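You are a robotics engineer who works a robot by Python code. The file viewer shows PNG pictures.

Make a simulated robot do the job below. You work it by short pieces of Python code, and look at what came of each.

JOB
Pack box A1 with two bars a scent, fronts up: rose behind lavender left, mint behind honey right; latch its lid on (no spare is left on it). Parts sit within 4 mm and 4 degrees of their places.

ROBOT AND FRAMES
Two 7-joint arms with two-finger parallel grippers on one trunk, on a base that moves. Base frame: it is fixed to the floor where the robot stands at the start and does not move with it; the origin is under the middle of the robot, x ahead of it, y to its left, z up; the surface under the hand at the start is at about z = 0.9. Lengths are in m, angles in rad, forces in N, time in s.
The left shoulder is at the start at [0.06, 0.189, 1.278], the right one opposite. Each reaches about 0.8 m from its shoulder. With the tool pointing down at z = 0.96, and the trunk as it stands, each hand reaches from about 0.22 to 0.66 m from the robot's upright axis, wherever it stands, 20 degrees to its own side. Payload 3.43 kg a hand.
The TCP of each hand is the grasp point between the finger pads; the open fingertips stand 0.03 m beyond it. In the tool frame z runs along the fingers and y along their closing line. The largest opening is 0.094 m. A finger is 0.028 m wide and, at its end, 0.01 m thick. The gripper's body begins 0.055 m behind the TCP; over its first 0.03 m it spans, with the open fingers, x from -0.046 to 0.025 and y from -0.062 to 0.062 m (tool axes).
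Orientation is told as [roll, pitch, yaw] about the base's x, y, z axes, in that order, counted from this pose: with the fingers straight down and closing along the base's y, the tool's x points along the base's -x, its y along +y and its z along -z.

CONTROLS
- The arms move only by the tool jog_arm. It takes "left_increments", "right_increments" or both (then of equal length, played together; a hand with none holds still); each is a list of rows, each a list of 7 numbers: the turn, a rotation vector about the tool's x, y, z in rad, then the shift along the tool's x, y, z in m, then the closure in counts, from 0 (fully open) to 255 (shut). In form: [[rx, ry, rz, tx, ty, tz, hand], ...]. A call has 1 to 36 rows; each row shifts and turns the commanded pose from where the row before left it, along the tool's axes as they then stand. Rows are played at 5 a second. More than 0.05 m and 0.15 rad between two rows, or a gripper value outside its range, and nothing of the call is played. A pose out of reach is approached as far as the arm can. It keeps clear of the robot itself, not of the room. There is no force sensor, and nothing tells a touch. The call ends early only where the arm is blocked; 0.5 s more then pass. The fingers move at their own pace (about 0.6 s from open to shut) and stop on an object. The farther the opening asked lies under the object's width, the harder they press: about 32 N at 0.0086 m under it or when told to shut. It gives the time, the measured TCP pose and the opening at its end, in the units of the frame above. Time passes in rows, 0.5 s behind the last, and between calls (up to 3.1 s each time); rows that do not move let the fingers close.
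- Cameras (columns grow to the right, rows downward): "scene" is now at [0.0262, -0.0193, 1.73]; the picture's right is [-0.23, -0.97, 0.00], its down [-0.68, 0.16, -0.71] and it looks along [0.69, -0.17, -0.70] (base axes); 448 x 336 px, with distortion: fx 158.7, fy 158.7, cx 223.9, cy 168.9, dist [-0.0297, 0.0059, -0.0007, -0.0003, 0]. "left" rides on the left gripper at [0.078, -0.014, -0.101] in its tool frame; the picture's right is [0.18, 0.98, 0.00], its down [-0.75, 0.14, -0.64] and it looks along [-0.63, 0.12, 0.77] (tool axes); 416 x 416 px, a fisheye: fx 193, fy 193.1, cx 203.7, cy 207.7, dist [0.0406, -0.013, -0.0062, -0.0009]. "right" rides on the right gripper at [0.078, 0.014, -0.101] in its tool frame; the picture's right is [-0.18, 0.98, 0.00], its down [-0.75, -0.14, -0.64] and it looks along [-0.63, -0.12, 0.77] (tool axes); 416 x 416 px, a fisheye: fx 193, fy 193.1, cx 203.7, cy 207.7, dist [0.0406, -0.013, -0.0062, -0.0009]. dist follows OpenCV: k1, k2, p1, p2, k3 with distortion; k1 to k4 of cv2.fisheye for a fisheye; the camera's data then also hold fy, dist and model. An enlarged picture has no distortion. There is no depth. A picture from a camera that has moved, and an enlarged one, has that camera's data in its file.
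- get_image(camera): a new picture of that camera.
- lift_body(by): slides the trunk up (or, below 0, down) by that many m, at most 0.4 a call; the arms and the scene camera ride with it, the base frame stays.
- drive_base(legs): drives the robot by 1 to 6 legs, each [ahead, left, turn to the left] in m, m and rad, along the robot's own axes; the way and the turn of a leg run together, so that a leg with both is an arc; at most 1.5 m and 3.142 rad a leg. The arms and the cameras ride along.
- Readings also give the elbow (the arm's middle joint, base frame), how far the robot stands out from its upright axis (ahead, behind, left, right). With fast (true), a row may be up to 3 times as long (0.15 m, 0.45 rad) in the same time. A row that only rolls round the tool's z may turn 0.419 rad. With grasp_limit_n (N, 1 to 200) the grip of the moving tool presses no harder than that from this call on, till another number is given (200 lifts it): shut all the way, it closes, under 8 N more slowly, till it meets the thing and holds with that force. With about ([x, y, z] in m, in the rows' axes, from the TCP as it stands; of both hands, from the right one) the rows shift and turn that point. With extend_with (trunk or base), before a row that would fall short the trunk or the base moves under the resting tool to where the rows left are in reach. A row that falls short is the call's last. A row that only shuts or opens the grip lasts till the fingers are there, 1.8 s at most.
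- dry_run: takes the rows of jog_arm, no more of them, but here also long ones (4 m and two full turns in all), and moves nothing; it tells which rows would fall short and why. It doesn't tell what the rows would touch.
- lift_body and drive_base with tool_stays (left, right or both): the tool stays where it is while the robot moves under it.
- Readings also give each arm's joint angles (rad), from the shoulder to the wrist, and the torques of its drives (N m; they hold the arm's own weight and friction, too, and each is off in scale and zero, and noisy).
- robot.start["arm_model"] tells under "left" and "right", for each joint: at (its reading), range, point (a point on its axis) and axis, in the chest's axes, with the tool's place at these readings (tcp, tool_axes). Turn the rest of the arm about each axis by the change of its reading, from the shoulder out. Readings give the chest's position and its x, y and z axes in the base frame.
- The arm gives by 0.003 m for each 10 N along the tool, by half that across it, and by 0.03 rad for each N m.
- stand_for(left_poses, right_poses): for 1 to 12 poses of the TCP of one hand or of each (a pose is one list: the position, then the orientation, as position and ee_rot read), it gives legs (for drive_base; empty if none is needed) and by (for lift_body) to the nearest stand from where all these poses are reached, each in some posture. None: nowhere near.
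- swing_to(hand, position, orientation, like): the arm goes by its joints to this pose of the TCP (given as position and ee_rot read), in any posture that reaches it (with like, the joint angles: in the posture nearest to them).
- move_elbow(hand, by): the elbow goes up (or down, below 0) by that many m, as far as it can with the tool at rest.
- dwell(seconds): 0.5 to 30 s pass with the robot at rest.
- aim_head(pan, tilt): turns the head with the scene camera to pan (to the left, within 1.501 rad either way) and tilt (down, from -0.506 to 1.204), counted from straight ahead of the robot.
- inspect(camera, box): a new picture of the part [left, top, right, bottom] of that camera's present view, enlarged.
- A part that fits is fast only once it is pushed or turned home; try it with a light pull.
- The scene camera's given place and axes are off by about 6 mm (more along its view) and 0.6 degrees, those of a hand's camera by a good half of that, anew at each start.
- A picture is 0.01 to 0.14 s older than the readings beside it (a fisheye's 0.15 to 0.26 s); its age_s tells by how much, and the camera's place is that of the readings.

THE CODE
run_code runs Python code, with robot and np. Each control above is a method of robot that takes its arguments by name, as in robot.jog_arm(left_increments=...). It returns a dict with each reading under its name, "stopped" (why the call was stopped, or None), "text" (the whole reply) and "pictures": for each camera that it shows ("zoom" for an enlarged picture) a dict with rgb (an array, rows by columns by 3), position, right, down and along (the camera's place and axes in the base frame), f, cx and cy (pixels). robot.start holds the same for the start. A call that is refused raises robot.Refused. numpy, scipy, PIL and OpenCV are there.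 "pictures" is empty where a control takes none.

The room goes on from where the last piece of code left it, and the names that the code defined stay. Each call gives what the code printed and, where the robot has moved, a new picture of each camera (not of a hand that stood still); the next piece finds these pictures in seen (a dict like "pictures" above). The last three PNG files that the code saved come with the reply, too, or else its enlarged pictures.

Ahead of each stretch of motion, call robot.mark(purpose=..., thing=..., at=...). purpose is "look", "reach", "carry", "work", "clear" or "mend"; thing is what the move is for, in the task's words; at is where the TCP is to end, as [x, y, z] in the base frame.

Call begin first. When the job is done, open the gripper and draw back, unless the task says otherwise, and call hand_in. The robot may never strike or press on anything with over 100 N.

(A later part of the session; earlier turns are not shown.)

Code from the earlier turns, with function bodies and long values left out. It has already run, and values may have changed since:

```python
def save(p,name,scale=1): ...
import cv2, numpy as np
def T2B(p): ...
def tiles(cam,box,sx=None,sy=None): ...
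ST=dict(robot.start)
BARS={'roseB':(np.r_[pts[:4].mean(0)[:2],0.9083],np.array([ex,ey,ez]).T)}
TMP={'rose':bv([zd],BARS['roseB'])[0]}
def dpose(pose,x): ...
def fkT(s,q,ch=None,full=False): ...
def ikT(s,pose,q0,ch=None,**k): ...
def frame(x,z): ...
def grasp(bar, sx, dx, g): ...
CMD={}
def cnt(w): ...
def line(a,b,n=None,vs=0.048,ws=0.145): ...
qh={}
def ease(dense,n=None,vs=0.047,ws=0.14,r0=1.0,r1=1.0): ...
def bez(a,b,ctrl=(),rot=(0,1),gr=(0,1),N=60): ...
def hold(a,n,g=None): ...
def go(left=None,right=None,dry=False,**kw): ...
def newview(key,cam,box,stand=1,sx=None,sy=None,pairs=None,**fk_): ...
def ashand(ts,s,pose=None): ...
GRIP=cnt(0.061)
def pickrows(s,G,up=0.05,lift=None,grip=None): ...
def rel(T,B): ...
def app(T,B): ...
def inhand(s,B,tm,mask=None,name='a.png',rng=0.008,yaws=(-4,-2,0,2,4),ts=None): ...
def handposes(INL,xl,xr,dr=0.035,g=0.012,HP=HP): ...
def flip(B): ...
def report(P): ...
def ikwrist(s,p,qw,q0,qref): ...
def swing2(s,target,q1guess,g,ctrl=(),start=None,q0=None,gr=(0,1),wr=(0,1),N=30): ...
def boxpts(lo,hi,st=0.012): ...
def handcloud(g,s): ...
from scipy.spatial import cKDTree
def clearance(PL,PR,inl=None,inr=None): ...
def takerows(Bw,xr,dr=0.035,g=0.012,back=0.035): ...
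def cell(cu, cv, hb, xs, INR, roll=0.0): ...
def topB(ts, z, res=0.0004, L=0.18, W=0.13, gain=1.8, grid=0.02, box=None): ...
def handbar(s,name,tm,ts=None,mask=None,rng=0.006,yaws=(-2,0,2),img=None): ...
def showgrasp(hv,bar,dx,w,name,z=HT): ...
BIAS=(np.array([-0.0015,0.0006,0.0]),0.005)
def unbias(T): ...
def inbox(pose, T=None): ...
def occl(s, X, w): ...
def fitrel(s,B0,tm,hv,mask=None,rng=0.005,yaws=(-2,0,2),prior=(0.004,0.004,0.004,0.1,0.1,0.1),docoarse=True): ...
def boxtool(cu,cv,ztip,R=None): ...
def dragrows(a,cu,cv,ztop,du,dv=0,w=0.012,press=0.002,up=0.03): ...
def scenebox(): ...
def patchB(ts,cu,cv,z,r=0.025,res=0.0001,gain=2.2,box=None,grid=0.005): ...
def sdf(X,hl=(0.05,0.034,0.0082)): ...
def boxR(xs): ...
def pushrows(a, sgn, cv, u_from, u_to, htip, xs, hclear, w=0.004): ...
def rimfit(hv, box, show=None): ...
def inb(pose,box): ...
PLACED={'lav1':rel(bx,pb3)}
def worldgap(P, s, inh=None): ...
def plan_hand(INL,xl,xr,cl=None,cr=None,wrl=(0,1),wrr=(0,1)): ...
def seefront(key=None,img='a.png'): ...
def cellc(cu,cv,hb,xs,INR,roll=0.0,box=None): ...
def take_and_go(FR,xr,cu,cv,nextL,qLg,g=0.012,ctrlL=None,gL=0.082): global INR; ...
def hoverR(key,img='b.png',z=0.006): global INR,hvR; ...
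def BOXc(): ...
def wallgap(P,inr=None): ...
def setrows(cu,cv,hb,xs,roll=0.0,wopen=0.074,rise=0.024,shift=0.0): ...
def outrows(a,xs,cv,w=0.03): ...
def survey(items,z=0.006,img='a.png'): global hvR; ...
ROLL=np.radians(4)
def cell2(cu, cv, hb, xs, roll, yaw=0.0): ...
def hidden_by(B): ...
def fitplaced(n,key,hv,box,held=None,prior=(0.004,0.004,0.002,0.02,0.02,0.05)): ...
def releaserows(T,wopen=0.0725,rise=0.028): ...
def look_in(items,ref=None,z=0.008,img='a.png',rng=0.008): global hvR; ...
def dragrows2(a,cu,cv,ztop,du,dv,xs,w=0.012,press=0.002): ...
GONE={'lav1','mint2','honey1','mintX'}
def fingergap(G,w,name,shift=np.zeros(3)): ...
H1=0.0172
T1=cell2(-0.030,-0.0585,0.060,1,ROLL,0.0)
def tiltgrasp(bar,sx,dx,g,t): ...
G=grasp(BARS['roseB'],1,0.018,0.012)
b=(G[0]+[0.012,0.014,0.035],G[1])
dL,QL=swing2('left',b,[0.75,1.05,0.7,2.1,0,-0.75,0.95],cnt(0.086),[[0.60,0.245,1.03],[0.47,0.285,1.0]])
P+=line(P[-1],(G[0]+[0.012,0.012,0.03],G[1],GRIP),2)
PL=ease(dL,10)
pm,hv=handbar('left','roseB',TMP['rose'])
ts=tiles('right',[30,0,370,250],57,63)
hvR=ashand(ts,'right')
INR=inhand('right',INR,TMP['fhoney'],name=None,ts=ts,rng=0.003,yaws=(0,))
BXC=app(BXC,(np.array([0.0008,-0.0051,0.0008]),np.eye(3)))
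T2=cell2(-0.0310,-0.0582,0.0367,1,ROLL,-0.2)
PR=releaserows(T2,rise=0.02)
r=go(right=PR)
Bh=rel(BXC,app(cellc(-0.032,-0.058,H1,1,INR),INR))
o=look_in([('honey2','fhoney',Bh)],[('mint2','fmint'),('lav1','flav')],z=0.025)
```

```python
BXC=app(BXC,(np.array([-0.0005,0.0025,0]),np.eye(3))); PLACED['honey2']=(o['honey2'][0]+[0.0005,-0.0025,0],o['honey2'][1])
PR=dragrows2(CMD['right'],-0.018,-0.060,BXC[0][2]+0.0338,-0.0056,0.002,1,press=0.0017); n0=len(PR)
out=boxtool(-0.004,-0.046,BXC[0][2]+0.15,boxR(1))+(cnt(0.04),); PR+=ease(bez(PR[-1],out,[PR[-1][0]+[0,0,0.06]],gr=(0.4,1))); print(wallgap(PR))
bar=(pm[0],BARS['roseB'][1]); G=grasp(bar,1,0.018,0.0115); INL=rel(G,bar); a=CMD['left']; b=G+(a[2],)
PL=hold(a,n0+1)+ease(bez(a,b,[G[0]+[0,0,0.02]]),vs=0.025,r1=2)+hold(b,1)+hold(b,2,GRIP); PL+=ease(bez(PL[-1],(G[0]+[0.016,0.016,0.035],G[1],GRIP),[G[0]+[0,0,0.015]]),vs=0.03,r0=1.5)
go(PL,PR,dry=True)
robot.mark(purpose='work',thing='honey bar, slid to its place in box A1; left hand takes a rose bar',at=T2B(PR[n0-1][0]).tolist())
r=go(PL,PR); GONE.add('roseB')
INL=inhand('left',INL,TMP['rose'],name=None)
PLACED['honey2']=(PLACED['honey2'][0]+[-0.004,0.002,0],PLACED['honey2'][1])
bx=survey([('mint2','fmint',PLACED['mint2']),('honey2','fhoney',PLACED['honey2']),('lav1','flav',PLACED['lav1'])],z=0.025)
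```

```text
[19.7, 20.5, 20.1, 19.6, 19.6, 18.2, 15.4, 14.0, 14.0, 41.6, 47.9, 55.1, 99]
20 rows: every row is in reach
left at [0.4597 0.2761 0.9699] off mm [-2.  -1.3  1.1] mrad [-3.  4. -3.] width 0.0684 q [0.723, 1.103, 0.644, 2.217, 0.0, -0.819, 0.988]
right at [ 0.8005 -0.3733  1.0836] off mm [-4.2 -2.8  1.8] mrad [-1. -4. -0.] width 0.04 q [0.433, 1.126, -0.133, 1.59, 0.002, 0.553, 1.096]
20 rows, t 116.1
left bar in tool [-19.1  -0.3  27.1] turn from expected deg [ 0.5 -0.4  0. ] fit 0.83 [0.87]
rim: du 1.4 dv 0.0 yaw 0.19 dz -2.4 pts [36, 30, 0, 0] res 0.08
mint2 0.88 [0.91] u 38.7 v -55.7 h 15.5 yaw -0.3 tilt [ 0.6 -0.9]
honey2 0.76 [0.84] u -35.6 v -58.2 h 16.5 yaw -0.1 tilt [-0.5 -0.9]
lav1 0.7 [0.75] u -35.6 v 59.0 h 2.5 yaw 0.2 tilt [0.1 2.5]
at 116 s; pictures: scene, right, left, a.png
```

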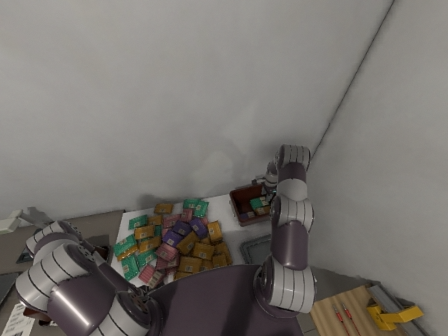

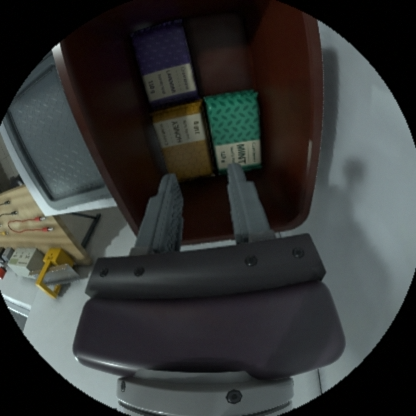

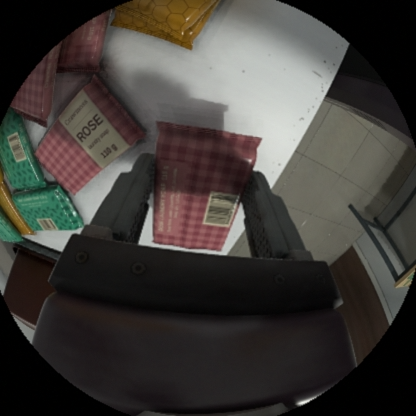

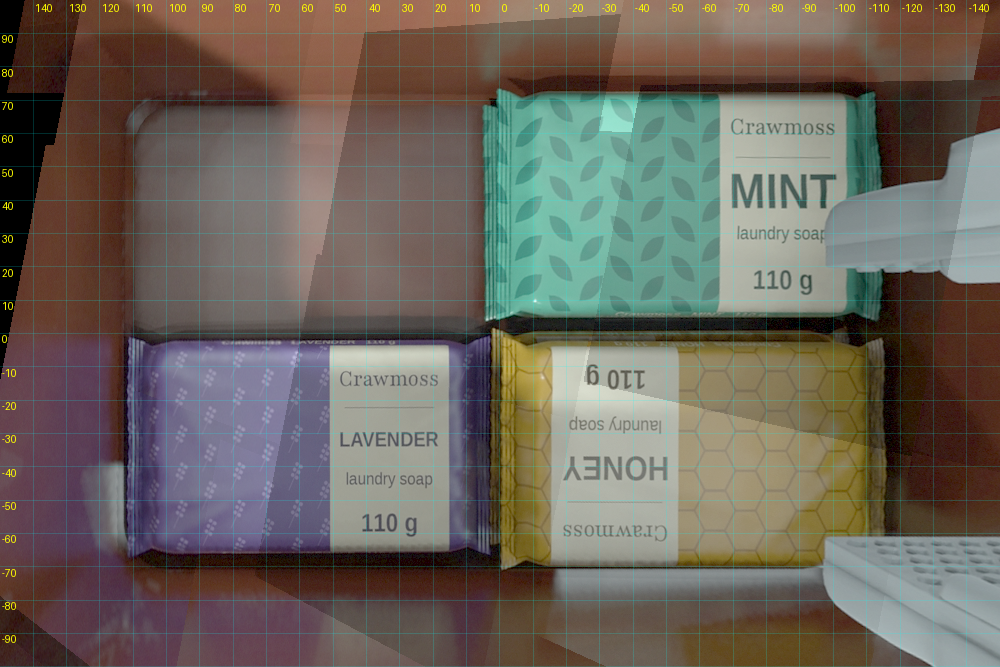

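```python
BXC=app(bx,(np.array([0,0.0015,-0.001]),np.eye(3))); BOX=(BXC[0]+BIAS[0],BXC[1])
for n in ['mint2','honey2','lav1']: PLACED[n]=(PLACED[n][0]+[-0.0006,-0.0015,0],PLACED[n][1])
PL,PR,L=plan_hand(INL,-1,1,cl=[[0.56,0.30,1.02],[0.68,0.2,1.15]],cr=[[0.78,-0.27,1.22]])
robot.mark(purpose='carry',thing='rose bar, turned over from hand to hand',at=T2B(L[0]).tolist())
```

```text
18 34 rel [-0.0161  0.      0.0262]
hands [534 521 510 498 482 467 455 445 438 434 433 434 428 419 396 372 350 329
 308 287 268 250 232 215 198 181 165 148 131 111  89  68  48  39]
L [-24, -20, -15, -10, -4, 2, 9, 16, 24, 32, 39, 47, 55, 62, 70, 77, 84, 91, 98, 104, 111, 117, 123, 129, 135, 140, 145, 147, 149, 151, 152, 154, 156, 157]
R [18, 24, 30, 36, 42, 48, 54, 60, 66, 70, 75, 79, 82, 85, 88, 90, 92, 93, 93, 93, 92, 92, 91, 90, 88, 92, 92, 90, 90, 89, 85, 82, 83, 82]
[[ 0.73  1.1   0.64  2.22  0.   -0.82  0.99]
 [ 0.82  0.92  0.62  2.33 -0.56 -1.07  1.16]
 [ 0.62  0.88  0.59  2.26 -1.12 -1.31  1.32]
 [ 0.11  1.02  0.43  1.78 -1.68 -1.56  1.49]] [[ 0.42  1.13 -0.13  1.58  0.    0.55  1.1 ]
 [ 0.32  0.68  0.07  2.11 -0.62 -0.16  0.23]
 [ 0.45  0.62  0.25  2.2  -1.24 -0.87 -0.63]
 [ 0.29  1.07  0.36  1.63 -1.87 -1.59 -1.49]]
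34 rows: every row is in reach
at 116 s; pictures: scene
```

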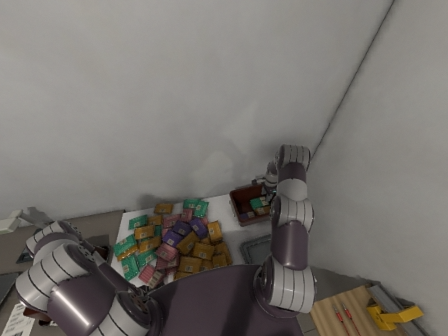

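```python
r=go(PL,PR); FR=seefront('frose'); print(ST['chest position'])
```

```text
left at [0.6795 0.0267 1.1713] off mm [-1.4 -0.4  1.6] mrad [4. 3. 3.] width 0.0684 q [0.101, 1.037, 0.302, 1.897, -1.672, -1.559, 1.475]
right at [ 0.7146 -0.0787  1.1701] off mm [-2.1 -2.7 -0.5] mrad [ 6.  0. -1.] width 0.0865 q [0.3, 1.058, 0.295, 1.709, -1.873, -1.592, -1.496]
34 rows, t 123.4
front: moved mm [2.3 0.3 2.6] deg [ 0.4  0.4 -0.2] 0.4 [0.9]
[0.3021, -0.0876, 1.3611]
at 123 s; pictures: scene, right, left, a.png
```

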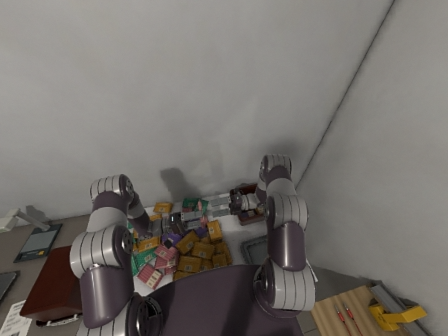

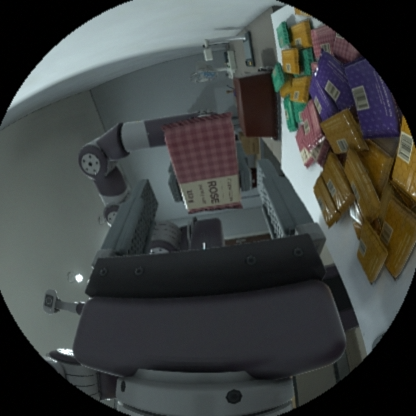

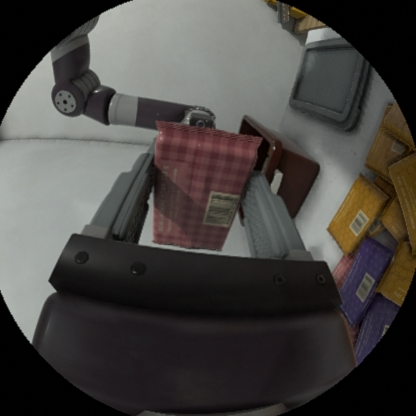

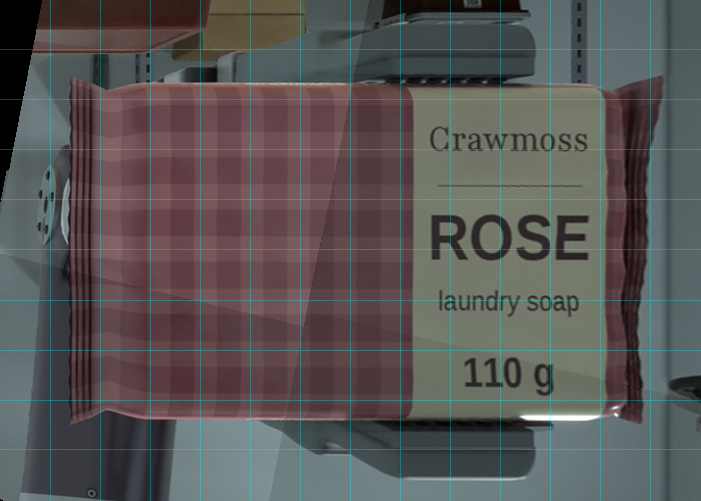

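```python
for dx in (-0.028,-0.018,0.0,0.018,0.025): print(dx,fingergap(grasp(BARS['lav4'],1,dx,0.011),0.078,'lav4'))
G=grasp(BARS['lav4'],1,-0.018,0.011)
PL,PR,TR=take_and_go(FR,1,0.025,0.060,(G[0]-G[1][:,2]*0.06,G[1]),[-0.5,1.2,0.1,1.3,-0.35,0.7,1.3],g=0.012,ctrlL=[[0.69,0.14,1.17],[0.78,0.06,1.15]],gL=0.079)
ok=min(worldgap(PL,'left'))>3 and min(worldgap(PR,'right',INR))>12 and clearance(PL,PR).min()>=5 and clearance(PL[10:],PR[10:],None,INR).min()>15
robot.mark(purpose='carry',thing='rose bar to box A1, back left',at=T2B(TR[0]-[0,0,0.145]).tolist())
if ok:
    r=go(PL,PR); bx=hoverR('frose',z=0.008)
    pm,hv=handbar('left','lav4',TMP['lav'],rng=0.008,yaws=(-4,-2,0,2,4)); showgrasp(hv,pm,-0.018,0.079,'a.png')
```

```text
-0.028 {'lav2': np.float64(4.8), 'mintR': np.float64(2.8)}
-0.018 {'lav2': np.float64(5.8), 'honey5': np.float64(7.9)}
0.0 {'lav2': np.float64(7.8), 'honey5': np.float64(-5.0), 'honey6': np.float64(2.0)}
0.018 {'honey5': np.float64(-7.4), 'honey6': np.float64(-4.4)}
0.025 {'honey5': np.float64(-7.8), 'honey6': np.float64(-6.6)}
hands [ 33  14   7   8   8   7   7   7   7  17  31  43  56  68  81  94 108 123
 139 153 157 160 163 152 141 131 126 126]
bar-left [11 18 25 32 37 46]
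L [157, 157, 157, 157, 157, 157, 157, 152, 152, 152, 152, 151, 148, 146, 143, 141, 139, 136, 133, 130, 125, 118, 110, 99, 76, 52, 27, 14]
R [82, 81, 81, 88, 88, 88, 88, 88, 88, 86, 96, 104, 108, 112, 118, 110, 89, 81, 76, 66, 57, 52, 48, 43, 38, 34, 30, 29]
[[ 0.13  1.04  0.3   1.89 -1.71 -1.56  1.48]
 [ 0.11  0.62  0.25  2.25 -1.28 -0.85  1.41]
 [-0.32  0.67  0.18  2.02 -0.8  -0.03  1.33]
 [-0.5   1.21  0.08  1.28 -0.31  0.78  1.25]] [[ 0.14  1.04  0.32  1.74 -1.71 -1.57 -1.54]
 [ 0.21  0.56  0.3   2.23 -1.14 -0.84 -1.63]
 [ 0.08  0.55  0.22  2.08 -0.57 -0.12 -1.73]
 [ 0.21  0.92  0.12  1.49 -0.    0.61 -1.83]]
28 rows: every row is in reach
left at [0.786  0.0209 1.0192] off mm [-0.  -1.6  1.4] mrad [ 0.  4. -1.] width 0.0791 q [-0.508, 1.318, -0.134, 1.407, -0.316, 0.771, 1.257]
right at [ 0.8268 -0.2777  1.1008] off mm [-3.8 -2.5  0.6] mrad [ 0.  0. -2.] width 0.0683 q [0.216, 1.035, -0.133, 1.646, -0.002, 0.59, -1.831]
28 rows, t 131.0
right bar in tool [-13.1  -0.   27.6] turn from expected deg [ 0.3 -0.7  0. ] fit 0.87 [0.92]
rim: du -0.2 dv -0.5 yaw 0.03 dz -1.1 pts [30, 19, 1, 0] res 0.04
map  p [0.7651 0.0385 0.9328] yaw -152.0  long-tilt -4.7  cross-tilt -15.9
hand p [0.7665 0.0374 0.9307] yaw -152.7  long-tilt -3.1  cross-tilt -16.0 0.75 [0.86]
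at 131 s; pictures: scene, right, left, b.png, a.png
```

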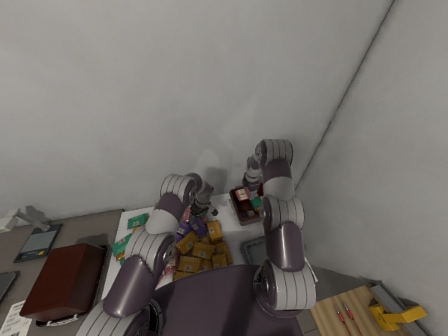

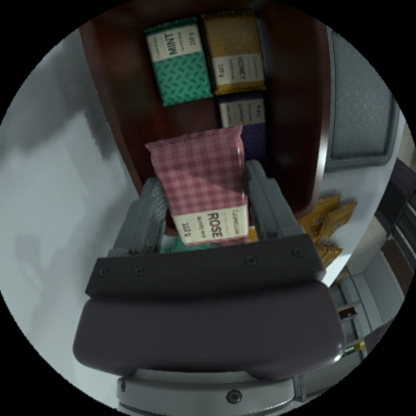

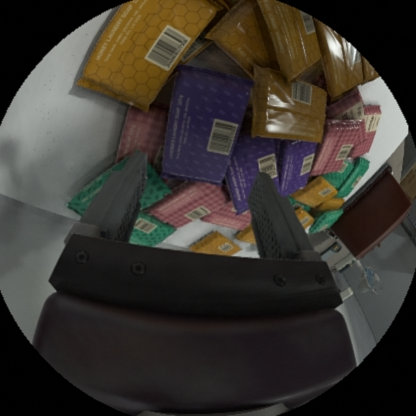

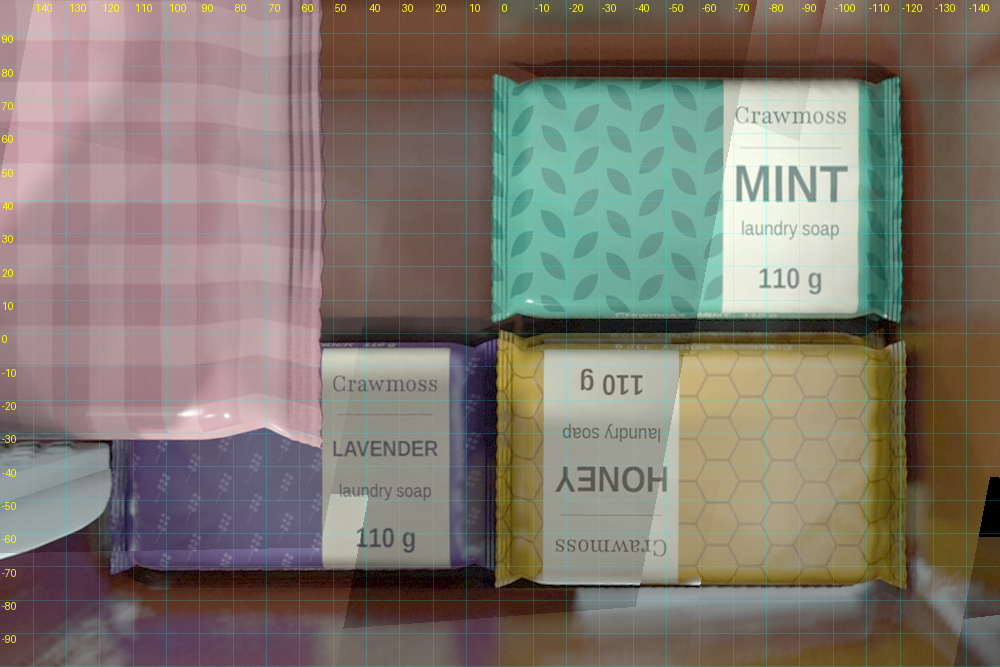

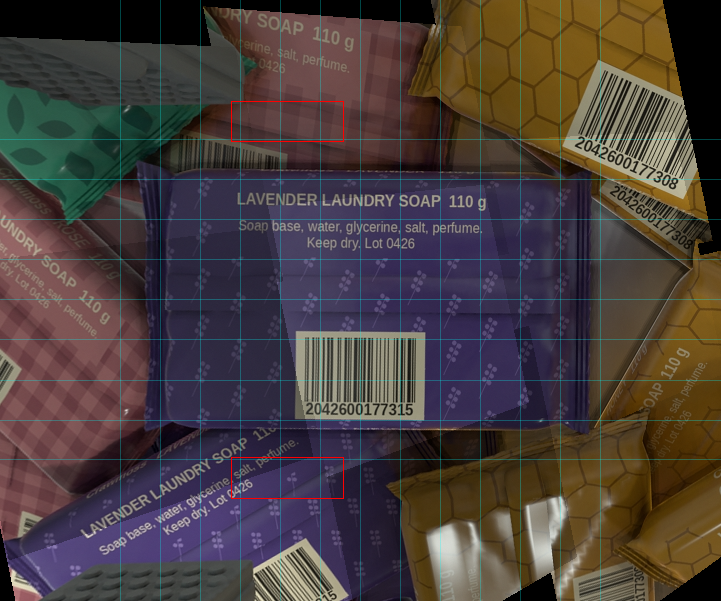

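```python
BXC=bx
barg=dpose(pm,np.array([0,0,0,np.radians(2.5),0,0])); G=grasp(barg,1,-0.018,0.011); INL=rel(G,barg)
print('tip heights',(np.array([[x,y,0.03] for x in(-.014,.014) for y in (-.0495,.0495)])@G[1].T+G[0])[:,2].round(4))
PL=pickrows('left',G,lift=-G[1][:,2]*0.02+[0,0,0.04]); PL=[(p,R,cnt(0.078) if g<GRIP-1 else g) for p,R,g in PL]
T1=cell2(0.0275,0.0598,0.047,-1,ROLL,0.0); a=CMD['right']; PR=ease(bez(a,T1+(GRIP,),[T1[0]+BXC[1]@[-0.004,0,0.07]],rot=(0,0.6)),vs=0.03,r1=2); print(wallgap(PR,INR),clearance(PL,PR,INL))
robot.mark(purpose='carry',thing='rose bar into box A1; left hand takes a lavender bar',at=T2B(T1[0]-[0,0,0.027]).tolist())
r=go(PL,PR); GONE.add('lav4')
INL=inhand('left',INL,TMP['lav'],name=None)
ts=tiles('right',[30,0,370,250],57,63); hvR=ashand(ts,'right'); bx=rimfit(hvR,BXC)
INR=inhand('right',INR,TMP['frose'],name=None,ts=ts,rng=0.003,yaws=(0,))
for n,k in [('mint2','fmint'),('honey2','fhoney'),('lav1','flav')]: fitplaced(n,k,hvR,BXC,INR)
print('held',inb(app(CMD['right'],INR),BXC))
save(topB(hvR,0.025,0.0003,L=0.15,W=0.1,gain=2.0,grid=0.01,box=BXC),'a.png')
```

```text
tip heights [0.9181 0.9413 0.9166 0.9398]
[99, 12.0, 9.6, 7.1, 5.3, 4.7] [134 148 151 152 152 152 152 151 148 148]
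left at [0.7822 0.0333 1.0181] off mm [-3.2 -1.3  0.6] mrad [ 1. -2.  2.] width 0.0681 q [-0.469, 1.258, -0.087, 1.471, -0.295, 0.677, 1.199]
right at [ 0.8275 -0.2775  0.9854] off mm [-3.6 -2.6  1.7] mrad [ 2. -1. -3.] width 0.0683 q [0.22, 1.274, -0.042, 1.513, 0.026, 0.328, -1.859]
10 rows, t 133.5
left bar in tool [18.3 -0.4 26.6] turn from expected deg [-2.3 -0.1 -0.7] fit 0.76 [0.81]
rim: du -2.1 dv -0.0 yaw 0.96 dz 0.0 pts [3, 0, 0, 0] res 0.03
right bar in tool [-13.6  -0.   28.1] turn from expected deg [-0.1 -0.3 -0. ] fit 0.85 [0.89]
mint2 [0.9] seen 0.89 u 39.5 v -57.2 h 16.5 yaw -0.4 tilt [ 1.1 -1.5]
honey2 [0.66] seen 0.89 u -34.9 v -59.1 h 14.0 yaw -0.3 tilt [ 4.4 -0.9]
lav1 [0.9] seen 0.43 u -34.6 v 57.2 h 1.2 yaw -0.4 tilt [-0.7  2.2]
held u 27.6 v 60.2 h 46.5 yaw 0.1 tilt [ 0.3 -3.9]
at 133 s; pictures: scene, right, left, a.png
```

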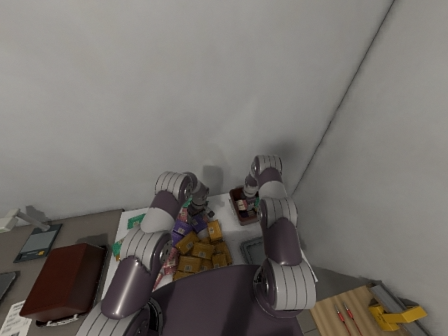

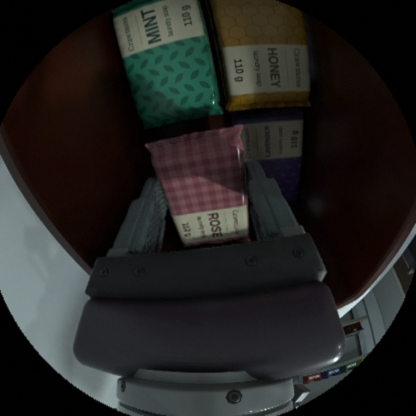

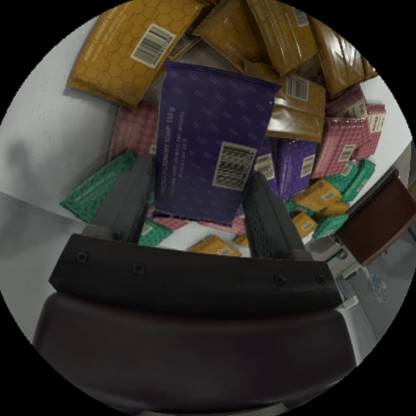

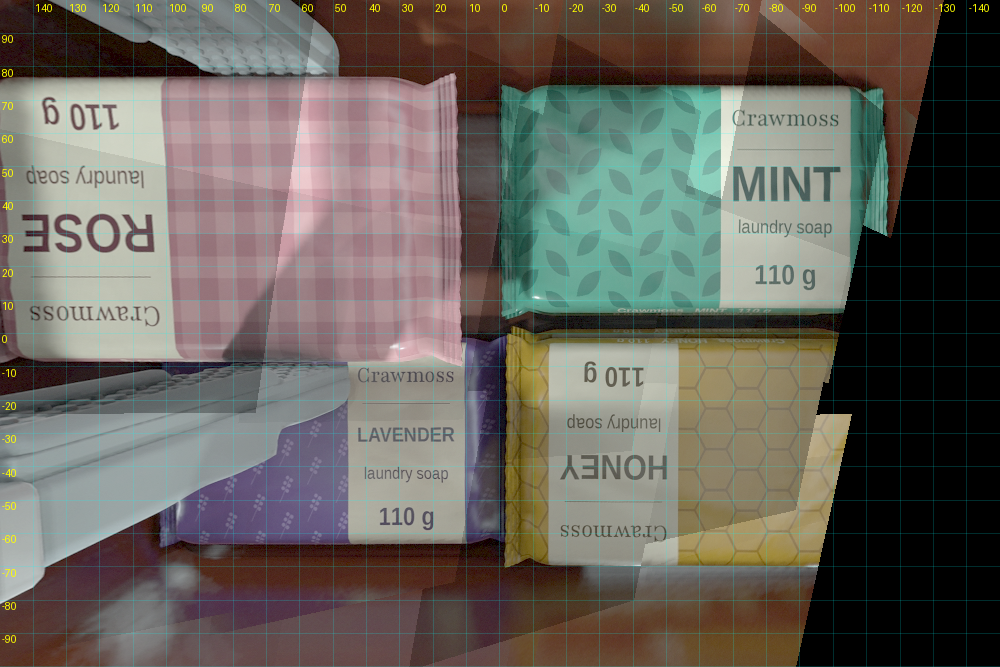

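```python
BXC=app(BXC,(np.array([0.0013,0,0]),np.eye(3)))
T2=cell2(0.0288,0.0596,0.0198,-1,ROLL,-0.2); PR=releaserows(T2,rise=0.024); print(wallgap(PR,INR))
r=go(right=PR)
Bh=rel(BXC,app(cellc(0.031,0.0596,0.007,-1,INR,np.radians(13)),INR)); print(np.degrees(np.arcsin(Bh[1][2,:2])),Bh[1].round(2))
o=look_in([('rose1','frose',Bh)],[('mint2','fmint'),('lav1','flav')],z=0.016)
```

```text
[3.8, 3.1, 2.4, 2.2, 2.2, 5.0, 5.0, 7.1, 9.1]
right at [ 0.8291 -0.2786  0.9805] off mm [-2.9 -3.6 -0.5] mrad [-1. -2.  3.] width 0.0723 q [0.216, 1.285, -0.031, 1.492, 0.0, 0.325, -1.833]
9 rows, t 136.0
[-3.57251262e-15  1.30000000e+01] [[ 0.   -0.97  0.22]
 [ 1.   -0.    0.  ]
 [-0.    0.22  0.97]]
mint2 [0.9] seen 0.89 u 37.4 v -57.1 h 18.0 yaw -0.9 tilt [ 0.9 -1.6]
lav1 [0.89] seen 0.45 u -34.8 v 58.7 h 3.1 yaw -1.0 tilt [-0.9  2.1]
rose1 0.55 [0.88] u 33.1 v 59.6 h 1.8 yaw -0.2 tilt [1.2 2.2]
at 136 s; pictures: scene, right, a.png
```

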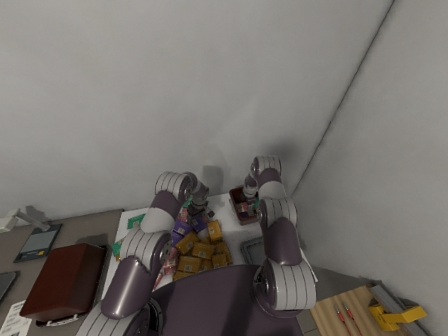

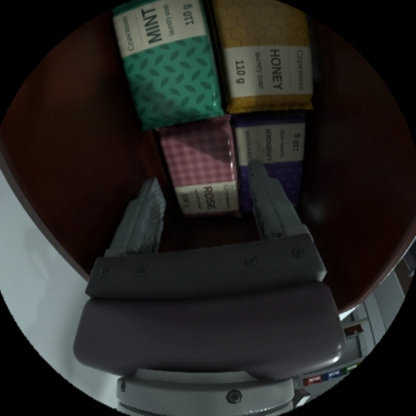

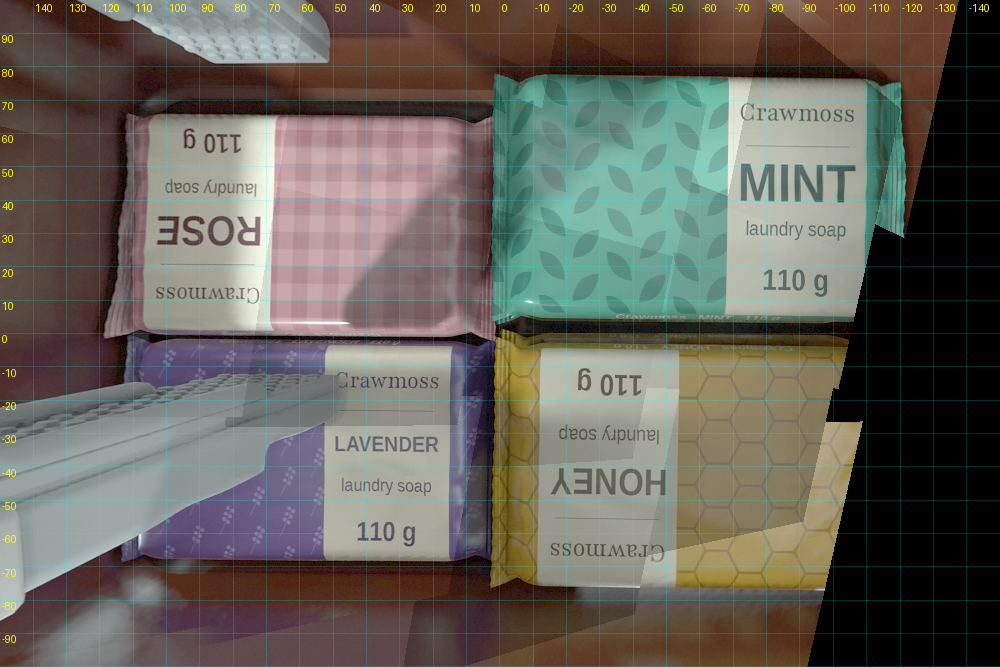

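```python
PLACED['rose1']=o['rose1']
out=boxtool(0.004,0.045,BXC[0][2]+0.15,boxR(-1))+(cnt(0.075),); P0=ease(bez(CMD['right'],out,[CMD['right'][0]+BXC[1]@[-0.012,0,0.05]]),r1=0.3); print(wallgap(P0))
def plan_hand2(INL,xl,xr,P0,cl,cr):
    L,Rg,B=handposes(INL,xl,xr); Rpre=(Rg[0]-Rg[1][:,2]*0.05,Rg[1]); q0=ikT('right',P0[-1],ST['right_joint angles'])[0]
    dL,QL=swing2('left',L,qh['left',xl],GRIP,cl); dR,QR=swing2('right',Rpre,qh['right',xr],cnt(0.086),cr,start=P0[-1],q0=q0,gr=(0.2,0.6))
    n=max(len(ease(dL)),len(P0)+len(ease(dR,r0=0.3))); PR=P0+ease(dR,n-len(P0),r0=0.3); PL=ease(dL,n); print(len(ease(dL)),len(ease(dR)),'rel',rel(Rg,B)[0].round(4))
    print('hands',clearance(PL,PR,INL)); print('L',worldgap(PL,'left',INL)); print('R',worldgap(PR,'right')); print(QL[::10].round(2),QR[::10].round(2)); go(PL,PR,dry=True); return PL,PR,L
PL,PR,L=plan_hand2(INL,1,1,P0,[[0.77,0.09,1.16]],[[0.79,-0.23,1.2]])
```

```text
[16.1, 30.5, 99]
29 18 rel [-0.0166 -0.      0.0262]
hands [152 166 183 183 175 171 171 175 178 178 179 181 184 184 172 157 141 127
 115 104  94  87  80  75  69  61  53  44  39]
L [14, 23, 32, 40, 47, 54, 61, 67, 72, 76, 80, 84, 87, 90, 92, 95, 98, 101, 104, 108, 113, 118, 125, 132, 140, 149, 159, 158, 158]
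R [-67, -23, 14, 19, 25, 32, 38, 44, 49, 54, 59, 63, 66, 69, 71, 73, 74, 76, 77, 78, 80, 86, 87, 89, 90, 87, 85, 88, 86]
[[-0.46  1.26 -0.09  1.47 -0.3   0.68  1.2 ]
 [-0.32  0.77  0.11  2.01 -0.76 -0.07  0.25]
 [-0.01  0.65  0.28  2.14 -1.22 -0.82 -0.69]
 [ 0.11  0.96  0.44  1.8  -1.68 -1.56 -1.64]] [[ 0.22  1.02 -0.07  1.68 -0.    0.5  -1.84]
 [ 0.18  0.64  0.1   2.13 -0.62 -0.18 -1.72]
 [ 0.36  0.6   0.26  2.19 -1.24 -0.87 -1.59]
 [ 0.29  0.99  0.36  1.7  -1.86 -1.56 -1.47]]
29 rows: every row is in reach
at 136 s; pictures: scene
```

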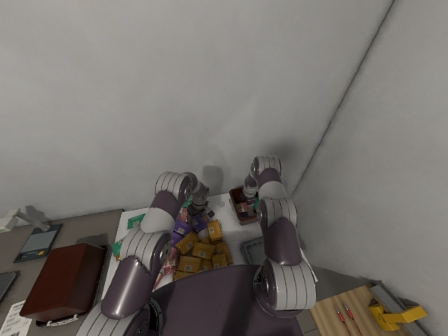

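```python
robot.mark(purpose='carry',thing='lavender bar, turned over from hand to hand',at=T2B(L[0]).tolist())
r=go(PL,PR); FR=seefront('flav')
```

```text
left at [0.6798 0.0244 1.1723] off mm [-1.9 -2.3  1.9] mrad [-3. -1. -2.] width 0.0681 q [0.099, 1.143, 0.185, 1.932, -1.674, -1.562, -1.691]
right at [ 0.7146 -0.0768  1.1747] off mm [-1.9 -0.7  1.9] mrad [1. 2. 1.] width 0.0856 q [0.3, 1.173, 0.086, 1.838, -1.869, -1.543, -1.517]
29 rows, t 142.8
front: moved mm [2.7 0.3 0.4] deg [-0.8  0.4 -0.6] 0.8 [0.92]
at 143 s; pictures: scene, right, left, a.png
```

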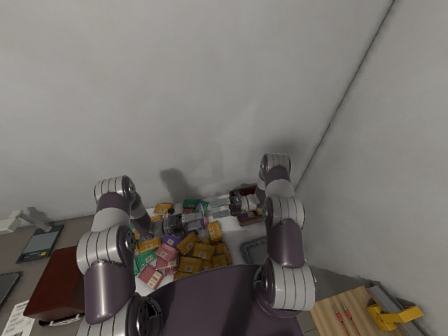

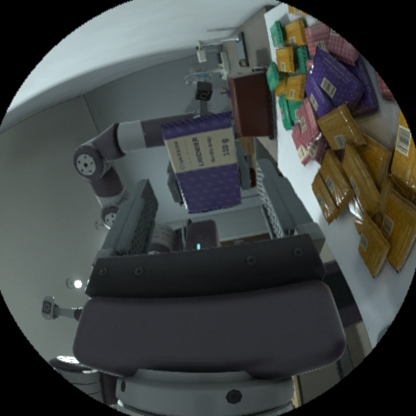

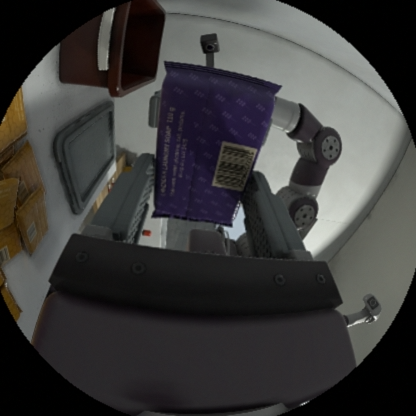

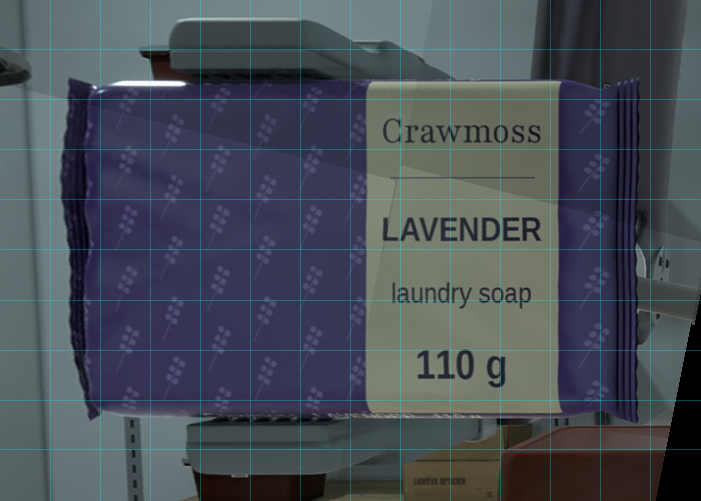

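```python
PARK=(np.array([0.63,0.53,1.21]),frame((-0.3,0.95,0),(0,0,-1)))
qP,e1,e2=ikT('left',PARK,[0.9,0.5,0.2,1.8,0,0.6,-2.0]); print(qP.round(2),e1,e2)
GA=grasp(BARS['roseA'],-1,-0.029,0.012); qA,e1,e2=ikT('right',(GA[0]+[0,0,0.1],GA[1]),[-1.15,1.4,0,0.9,0,0.8,-2.8]); print(qA.round(2),e1,e2)
def armpts(s,q):
    p,R,J=fkT(s,q,full=True); J=np.vstack([J[[0,1,2,3,5]],p]); return np.vstack([np.linspace(a,b,12) for a,b in zip(J[:-1],J[1:])])
print('axis distance',cKDTree(armpts('left',qP)).query(armpts('right',qA))[0].min())
PL,PR,TR=take_and_go(FR,1,-0.024,0.058,PARK,qP,g=0.012,ctrlL=[[0.68,0.2,1.18],[0.66,0.4,1.21]],gL=0.094)
```

```text
[ 0.91  0.58  0.17  1.7   0.    0.69 -2.18] 9.009993661911773e-06 4.527260466502389e-05
[-1.15  1.37  0.02  0.95 -0.    0.81 -2.86] 5.675549477175908e-06 1.5143766845102386e-05
axis distance 0.15129046206046465
hands [ 32  13   7   7   7   7   7   7   7  25  50  74  98 123 152 184 219 258
 302 341 372 407 442 461 490 532 585 647 700 721]
bar-left [ 19  36  54  73  96 122]
L [158, 158, 158, 158, 158, 158, 158, 153, 153, 153, 154, 156, 155, 156, 158, 160, 163, 166, 171, 177, 183, 189, 195, 201, 206, 210, 213, 134, 134, 135]
R [87, 89, 89, 88, 88, 88, 88, 88, 88, 93, 100, 104, 108, 111, 118, 114, 99, 87, 80, 75, 67, 60, 55, 51, 46, 42, 38, 34, 30, 29]
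[[ 0.13  1.15  0.18  1.93 -1.7  -1.56 -1.69]
 [ 0.53  0.55  0.25  2.47 -1.18 -0.87 -1.84]
 [ 0.6   0.32  0.2   2.35 -0.59 -0.09 -2.01]
 [ 0.91  0.58  0.17  1.7   0.    0.69 -2.18]] [[ 0.15  1.16  0.1   1.87 -1.71 -1.52 -1.57]
 [ 0.23  0.67  0.18  2.29 -1.14 -0.86 -1.66]
 [ 0.12  0.58  0.19  2.17 -0.57 -0.21 -1.76]
 [ 0.25  0.83  0.2   1.66 -0.    0.45 -1.86]]
30 rows: every row is in reach
at 143 s; pictures: scene
```

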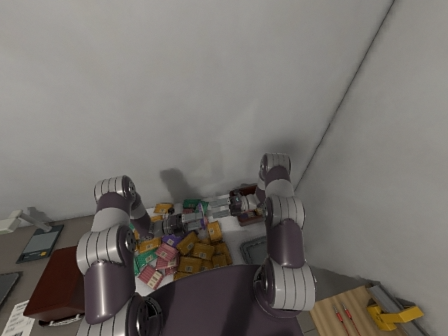

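```python
newview('l6','left',[45,0,180,225],sx=34,sy=38)
robot.mark(purpose='carry',thing='lavender bar to box A1, front left',at=T2B(TR[0]-[0,0,0.147]).tolist())
r=go(PL,PR); bx=hoverR('flav',z=0.025)
for n,k in [('mint2','fmint'),('honey2','fhoney'),('rose1','frose')]: fitplaced(n,k,hvR,bx,INR)
```

```text
left at [0.629  0.531  1.2096] off mm [-1.   1.  -0.4] mrad [-3. -1. -1.] width 0.0914 q [0.908, 0.766, -0.223, 1.922, 0.003, 0.677, -2.18]
right at [ 0.7811 -0.2816  1.1008] off mm [-1.7 -1.4  0.6] mrad [ 0. -3. -2.] width 0.0682 q [0.257, 0.97, -0.098, 1.836, 0.009, 0.428, -1.88]
30 rows, t 150.4
right bar in tool [-14.5   0.1  26.2] turn from expected deg [-0.4 -0.3  0.1] fit 0.76 [0.81]
rim: du -1.6 dv -1.3 yaw -0.35 dz -0.7 pts [36, 29, 2, 0] res 0.06
mint2 [0.9] seen 0.89 u 37.2 v -57.5 h 18.4 yaw -0.3 tilt [ 0.9 -1.8]
honey2 [0.85] seen 0.89 u -36.2 v -59.7 h 19.1 yaw -0.3 tilt [ 0.1 -0.9]
rose1 [0.56] seen 0.21 u 31.9 v 58.3 h 1.6 yaw 0.5 tilt [1.4 2.5]
at 150 s; pictures: scene, right, left, b.png
```

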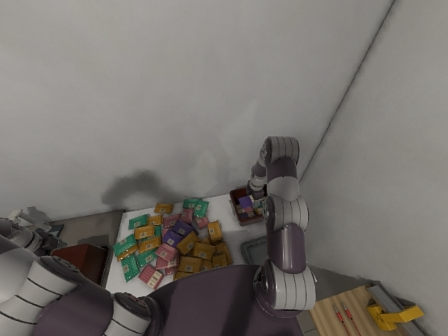

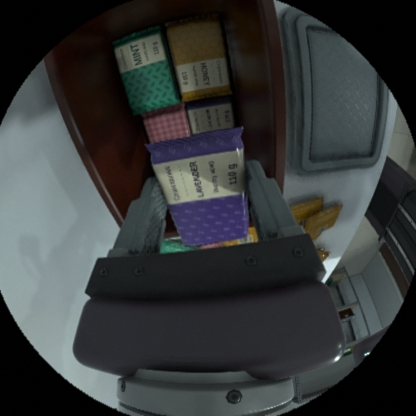

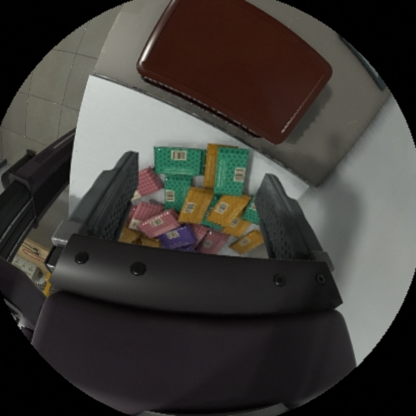

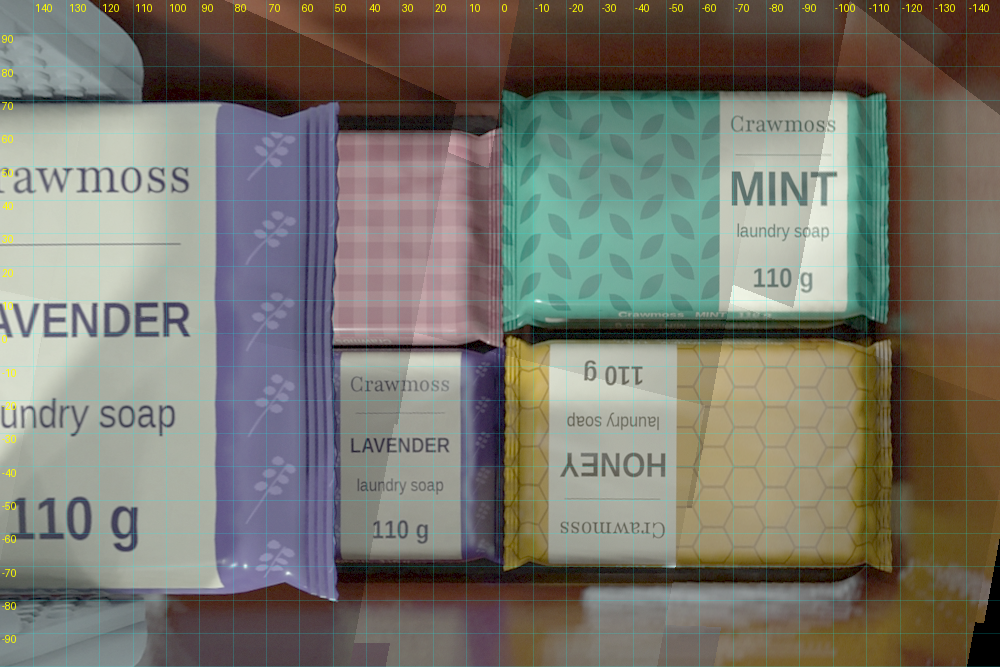

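```python
BXC=bx; H1=0.0172
PR,TS=setrows(-0.0255,0.0592,H1+0.0015,-1,wopen=0.073)
PR+=pushrows(PR[-1],-1,0.059,0.009,-0.0042,H1+0.0052,-1,H1+0.029)
up=boxtool(0.012,0.058,BXC[0][2]+H1+0.03,boxR(-1))+(cnt(0.004),); PR+=ease(bez(PR[-1],up),vs=0.02)
print(len(PR),wallgap(PR,INR))
robot.mark(purpose='carry',thing='lavender bar into box A1',at=T2B(TS[0]).tolist())
r=go(right=PR)
B0=rel(BXC,app(TS,INR)); B0=(np.array([-0.0385,0.059,0.0082+H1]),B0[1])
o=look_in([('lav2','flav',B0),('rose1','frose',PLACED['rose1'])],[('mint2','fmint'),('honey2','fhoney')],z=0.008,rng=0.005)
```

```text
25 [99, 11.5, 8.5, 5.4, 3.4, 2.8, 2.8, 5.4, 5.4, 6.6, 7.8, 7.8, 30.0, 25.7, 14.4, 12.8, 11.8, 14.7, 20.4, 22.9, 22.9, 22.9, 23.7, 25.4, 26.3]
right at [ 0.8145 -0.2691  0.9791] off mm [-2.5 -3.   1.1] mrad [-2.  1. -3.] width 0.0043 q [0.209, 1.302, -0.037, 1.484, -0.002, 0.391, -1.815]
25 rows, t 156.0
mint2 [0.9] seen 0.89 u 38.6 v -54.7 h 15.8 yaw -0.3 tilt [ 0.8 -1.8]
honey2 [0.7] seen 0.89 u -34.9 v -56.4 h 14.7 yaw -0.1 tilt [ 3.3 -1. ]
lav2 0.73 [0.84] u -38.9 v 60.7 h 16.7 yaw -0.2 tilt [-0.8  0.8]
rose1 0.24 [0.57] u 33.3 v 62.2 h -1.5 yaw 0.7 tilt [2.7 1.1]
at 156 s; pictures: scene, right, a.png
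```

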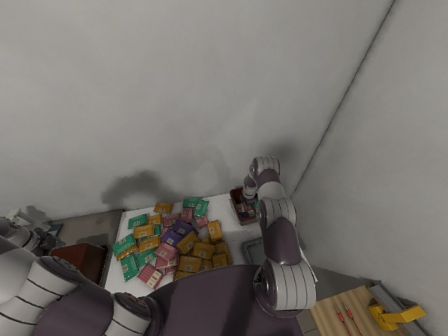

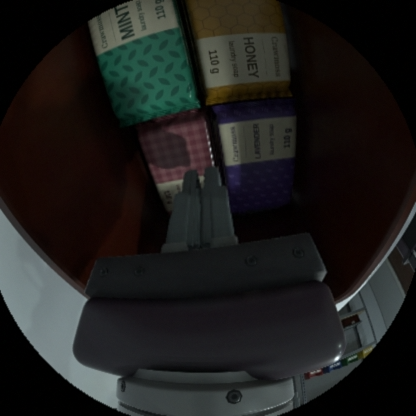

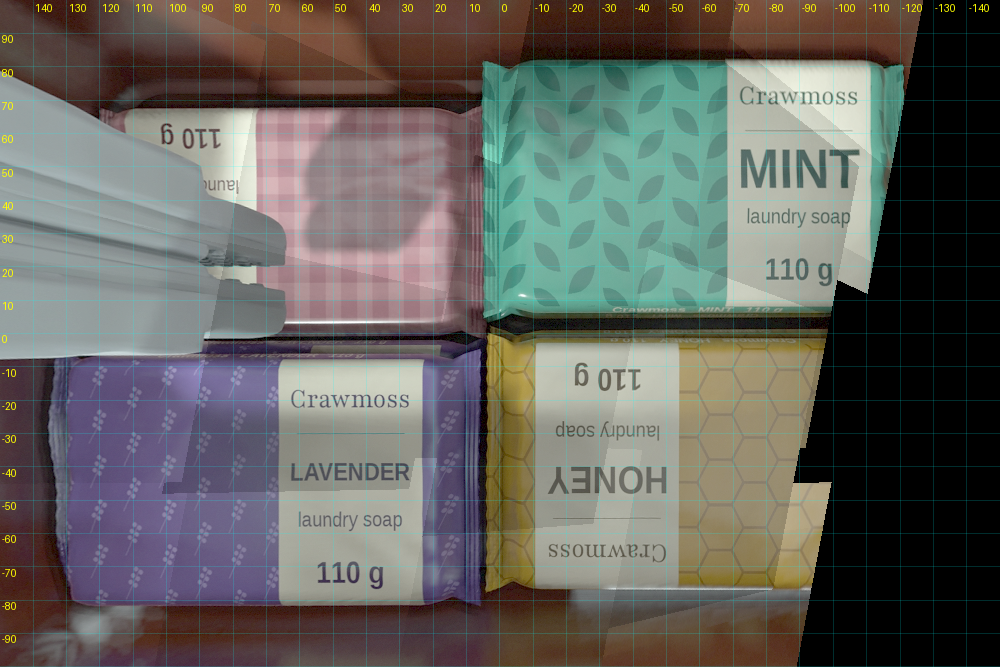

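```python
BXC=app(BXC,(np.array([0.001,0.0028,0]),np.eye(3))); PLACED['lav2']=(o['lav2'][0]-[0.001,0.0028,0],o['lav2'][1])
PR=dragrows2(CMD['right'],0.02,0.058,BXC[0][2]+0.0162,0.0038,-0.001,-1,w=0.008,press=0.0017); n0=len(PR)
out=boxtool(0.004,0.046,BXC[0][2]+0.15,boxR(-1))+(cnt(0.04),); PR+=ease(bez(PR[-1],out,[PR[-1][0]+[0,0,0.07]],gr=(0.45,1))); print(wallgap(PR))
robot.mark(purpose='work',thing='rose bar, slid to its place in box A1',at=T2B(PR[n0-1][0]).tolist())
r=go(right=PR)
PLACED['rose1']=(np.array([0.034,0.059,0.009]),PLACED['rose1'][1])
bx=survey([('mint2','fmint',PLACED['mint2']),('honey2','fhoney',PLACED['honey2']),('lav2','flav',PLACED['lav2']),('rose1','frose',PLACED['rose1'])],z=0.008)
```

```text
[21.5, 16.6, 16.2, 15.7, 15.7, 13.8, 11.9, 11.9, 15.0, 49.7, 55.6, 99]
right at [ 0.8072 -0.2775  1.0792] off mm [-3.2 -2.  -1.6] mrad [-4. -3. -4.] width 0.0401 q [0.229, 0.998, -0.033, 1.677, -0.007, 0.494, -1.831]
12 rows, t 158.9
rim: du -0.2 dv 0.0 yaw -0.19 dz 1.6 pts [37, 28, 0, 0] res 0.12
mint2 0.81 [0.92] u 37.3 v -57.6 h 19.8 yaw -0.1 tilt [ 0.9 -2.5]
honey2 0.74 [0.87] u -35.8 v -60.0 h 21.4 yaw 0.0 tilt [ 0.7 -1.6]
lav2 0.6 [0.79] u -40.5 v 58.1 h 20.7 yaw 0.1 tilt [-1.9 -0. ]
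rose1 0.8 [0.87] u 31.8 v 59.0 h 1.7 yaw 1.0 tilt [1.9 1.6]
at 159 s; pictures: scene, right, a.png
```

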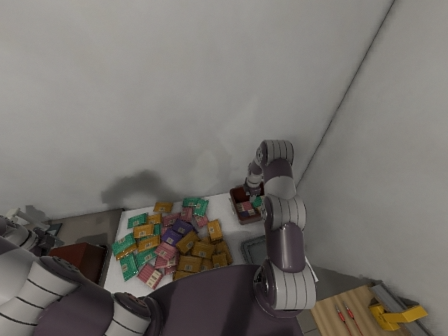

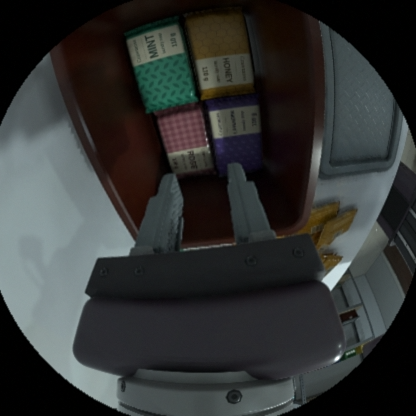

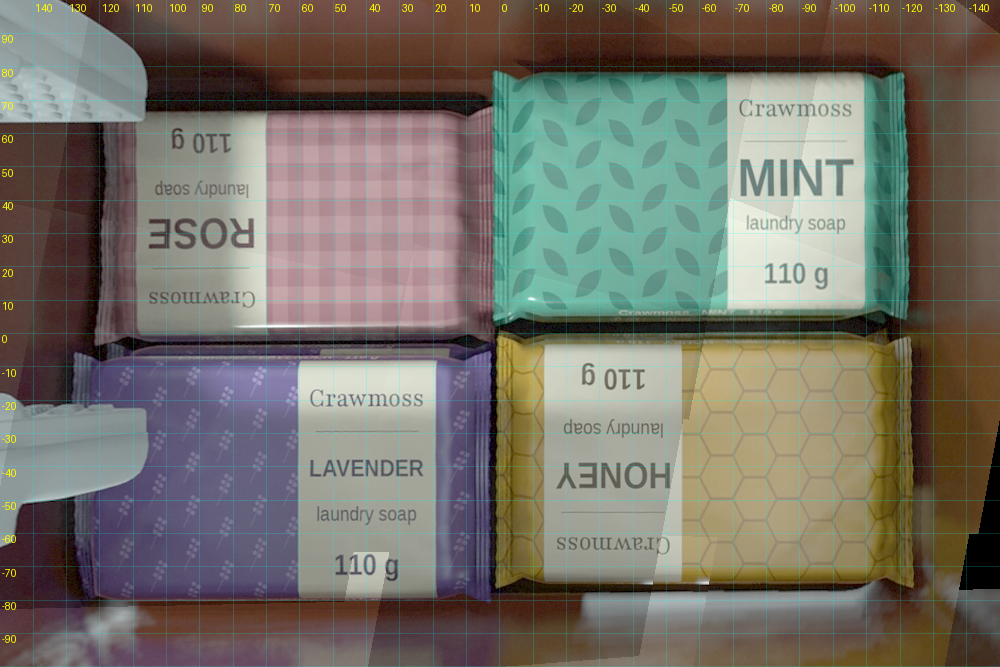

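```python
BXC=bx
PR=dragrows2(CMD['right'],0.02,0.058,BXC[0][2]+0.0162,0.0042,-0.001,-1,w=0.008,press=0.0038); n0=len(PR)
out=boxtool(0.004,0.046,BXC[0][2]+0.15,boxR(-1))+(cnt(0.079),); PR+=ease(bez(PR[-1],out,[PR[-1][0]+[0,0,0.07]],gr=(0.5,1))); print(wallgap(PR))
robot.mark(purpose='mend',thing='rose bar, slid to its place in box A1',at=T2B(PR[n0-1][0]).tolist())
r=go(right=PR)
bx=survey([('mint2','fmint',PLACED['mint2']),('honey2','fhoney',PLACED['honey2']),('lav2','flav',PLACED['lav2']),('rose1','frose',PLACED['rose1'])],z=0.008)
```

```text
[57.4, 53.3, 51.0, 18.1, 16.6, 16.0, 15.5, 15.5, 13.4, 11.3, 11.3, 14.4, 50.6, 42.9, 99]
right at [ 0.8059 -0.2802  1.0798] off mm [-4.3 -4.7 -1. ] mrad [-2. -1. -2.] width 0.0783 q [0.236, 0.967, 0.017, 1.653, 0.0, 0.499, -1.843]
15 rows, t 162.2
rim: du 0.7 dv 0.0 yaw -0.07 dz 2.7 pts [31, 23, 0, 0] res 0.07
mint2 0.87 [0.92] u 37.1 v -56.9 h 21.3 yaw -0.2 tilt [ 1.  -2.7]
honey2 0.81 [0.86] u -35.7 v -59.0 h 22.8 yaw -0.1 tilt [ 0.7 -2.3]
lav2 0.72 [0.81] u -40.2 v 58.9 h 21.9 yaw -0.1 tilt [-1.6 -0.1]
rose1 0.78 [0.87] u 32.1 v 59.7 h 2.3 yaw 0.9 tilt [1.8 1.5]
at 162 s; pictures: scene, right, a.png
```

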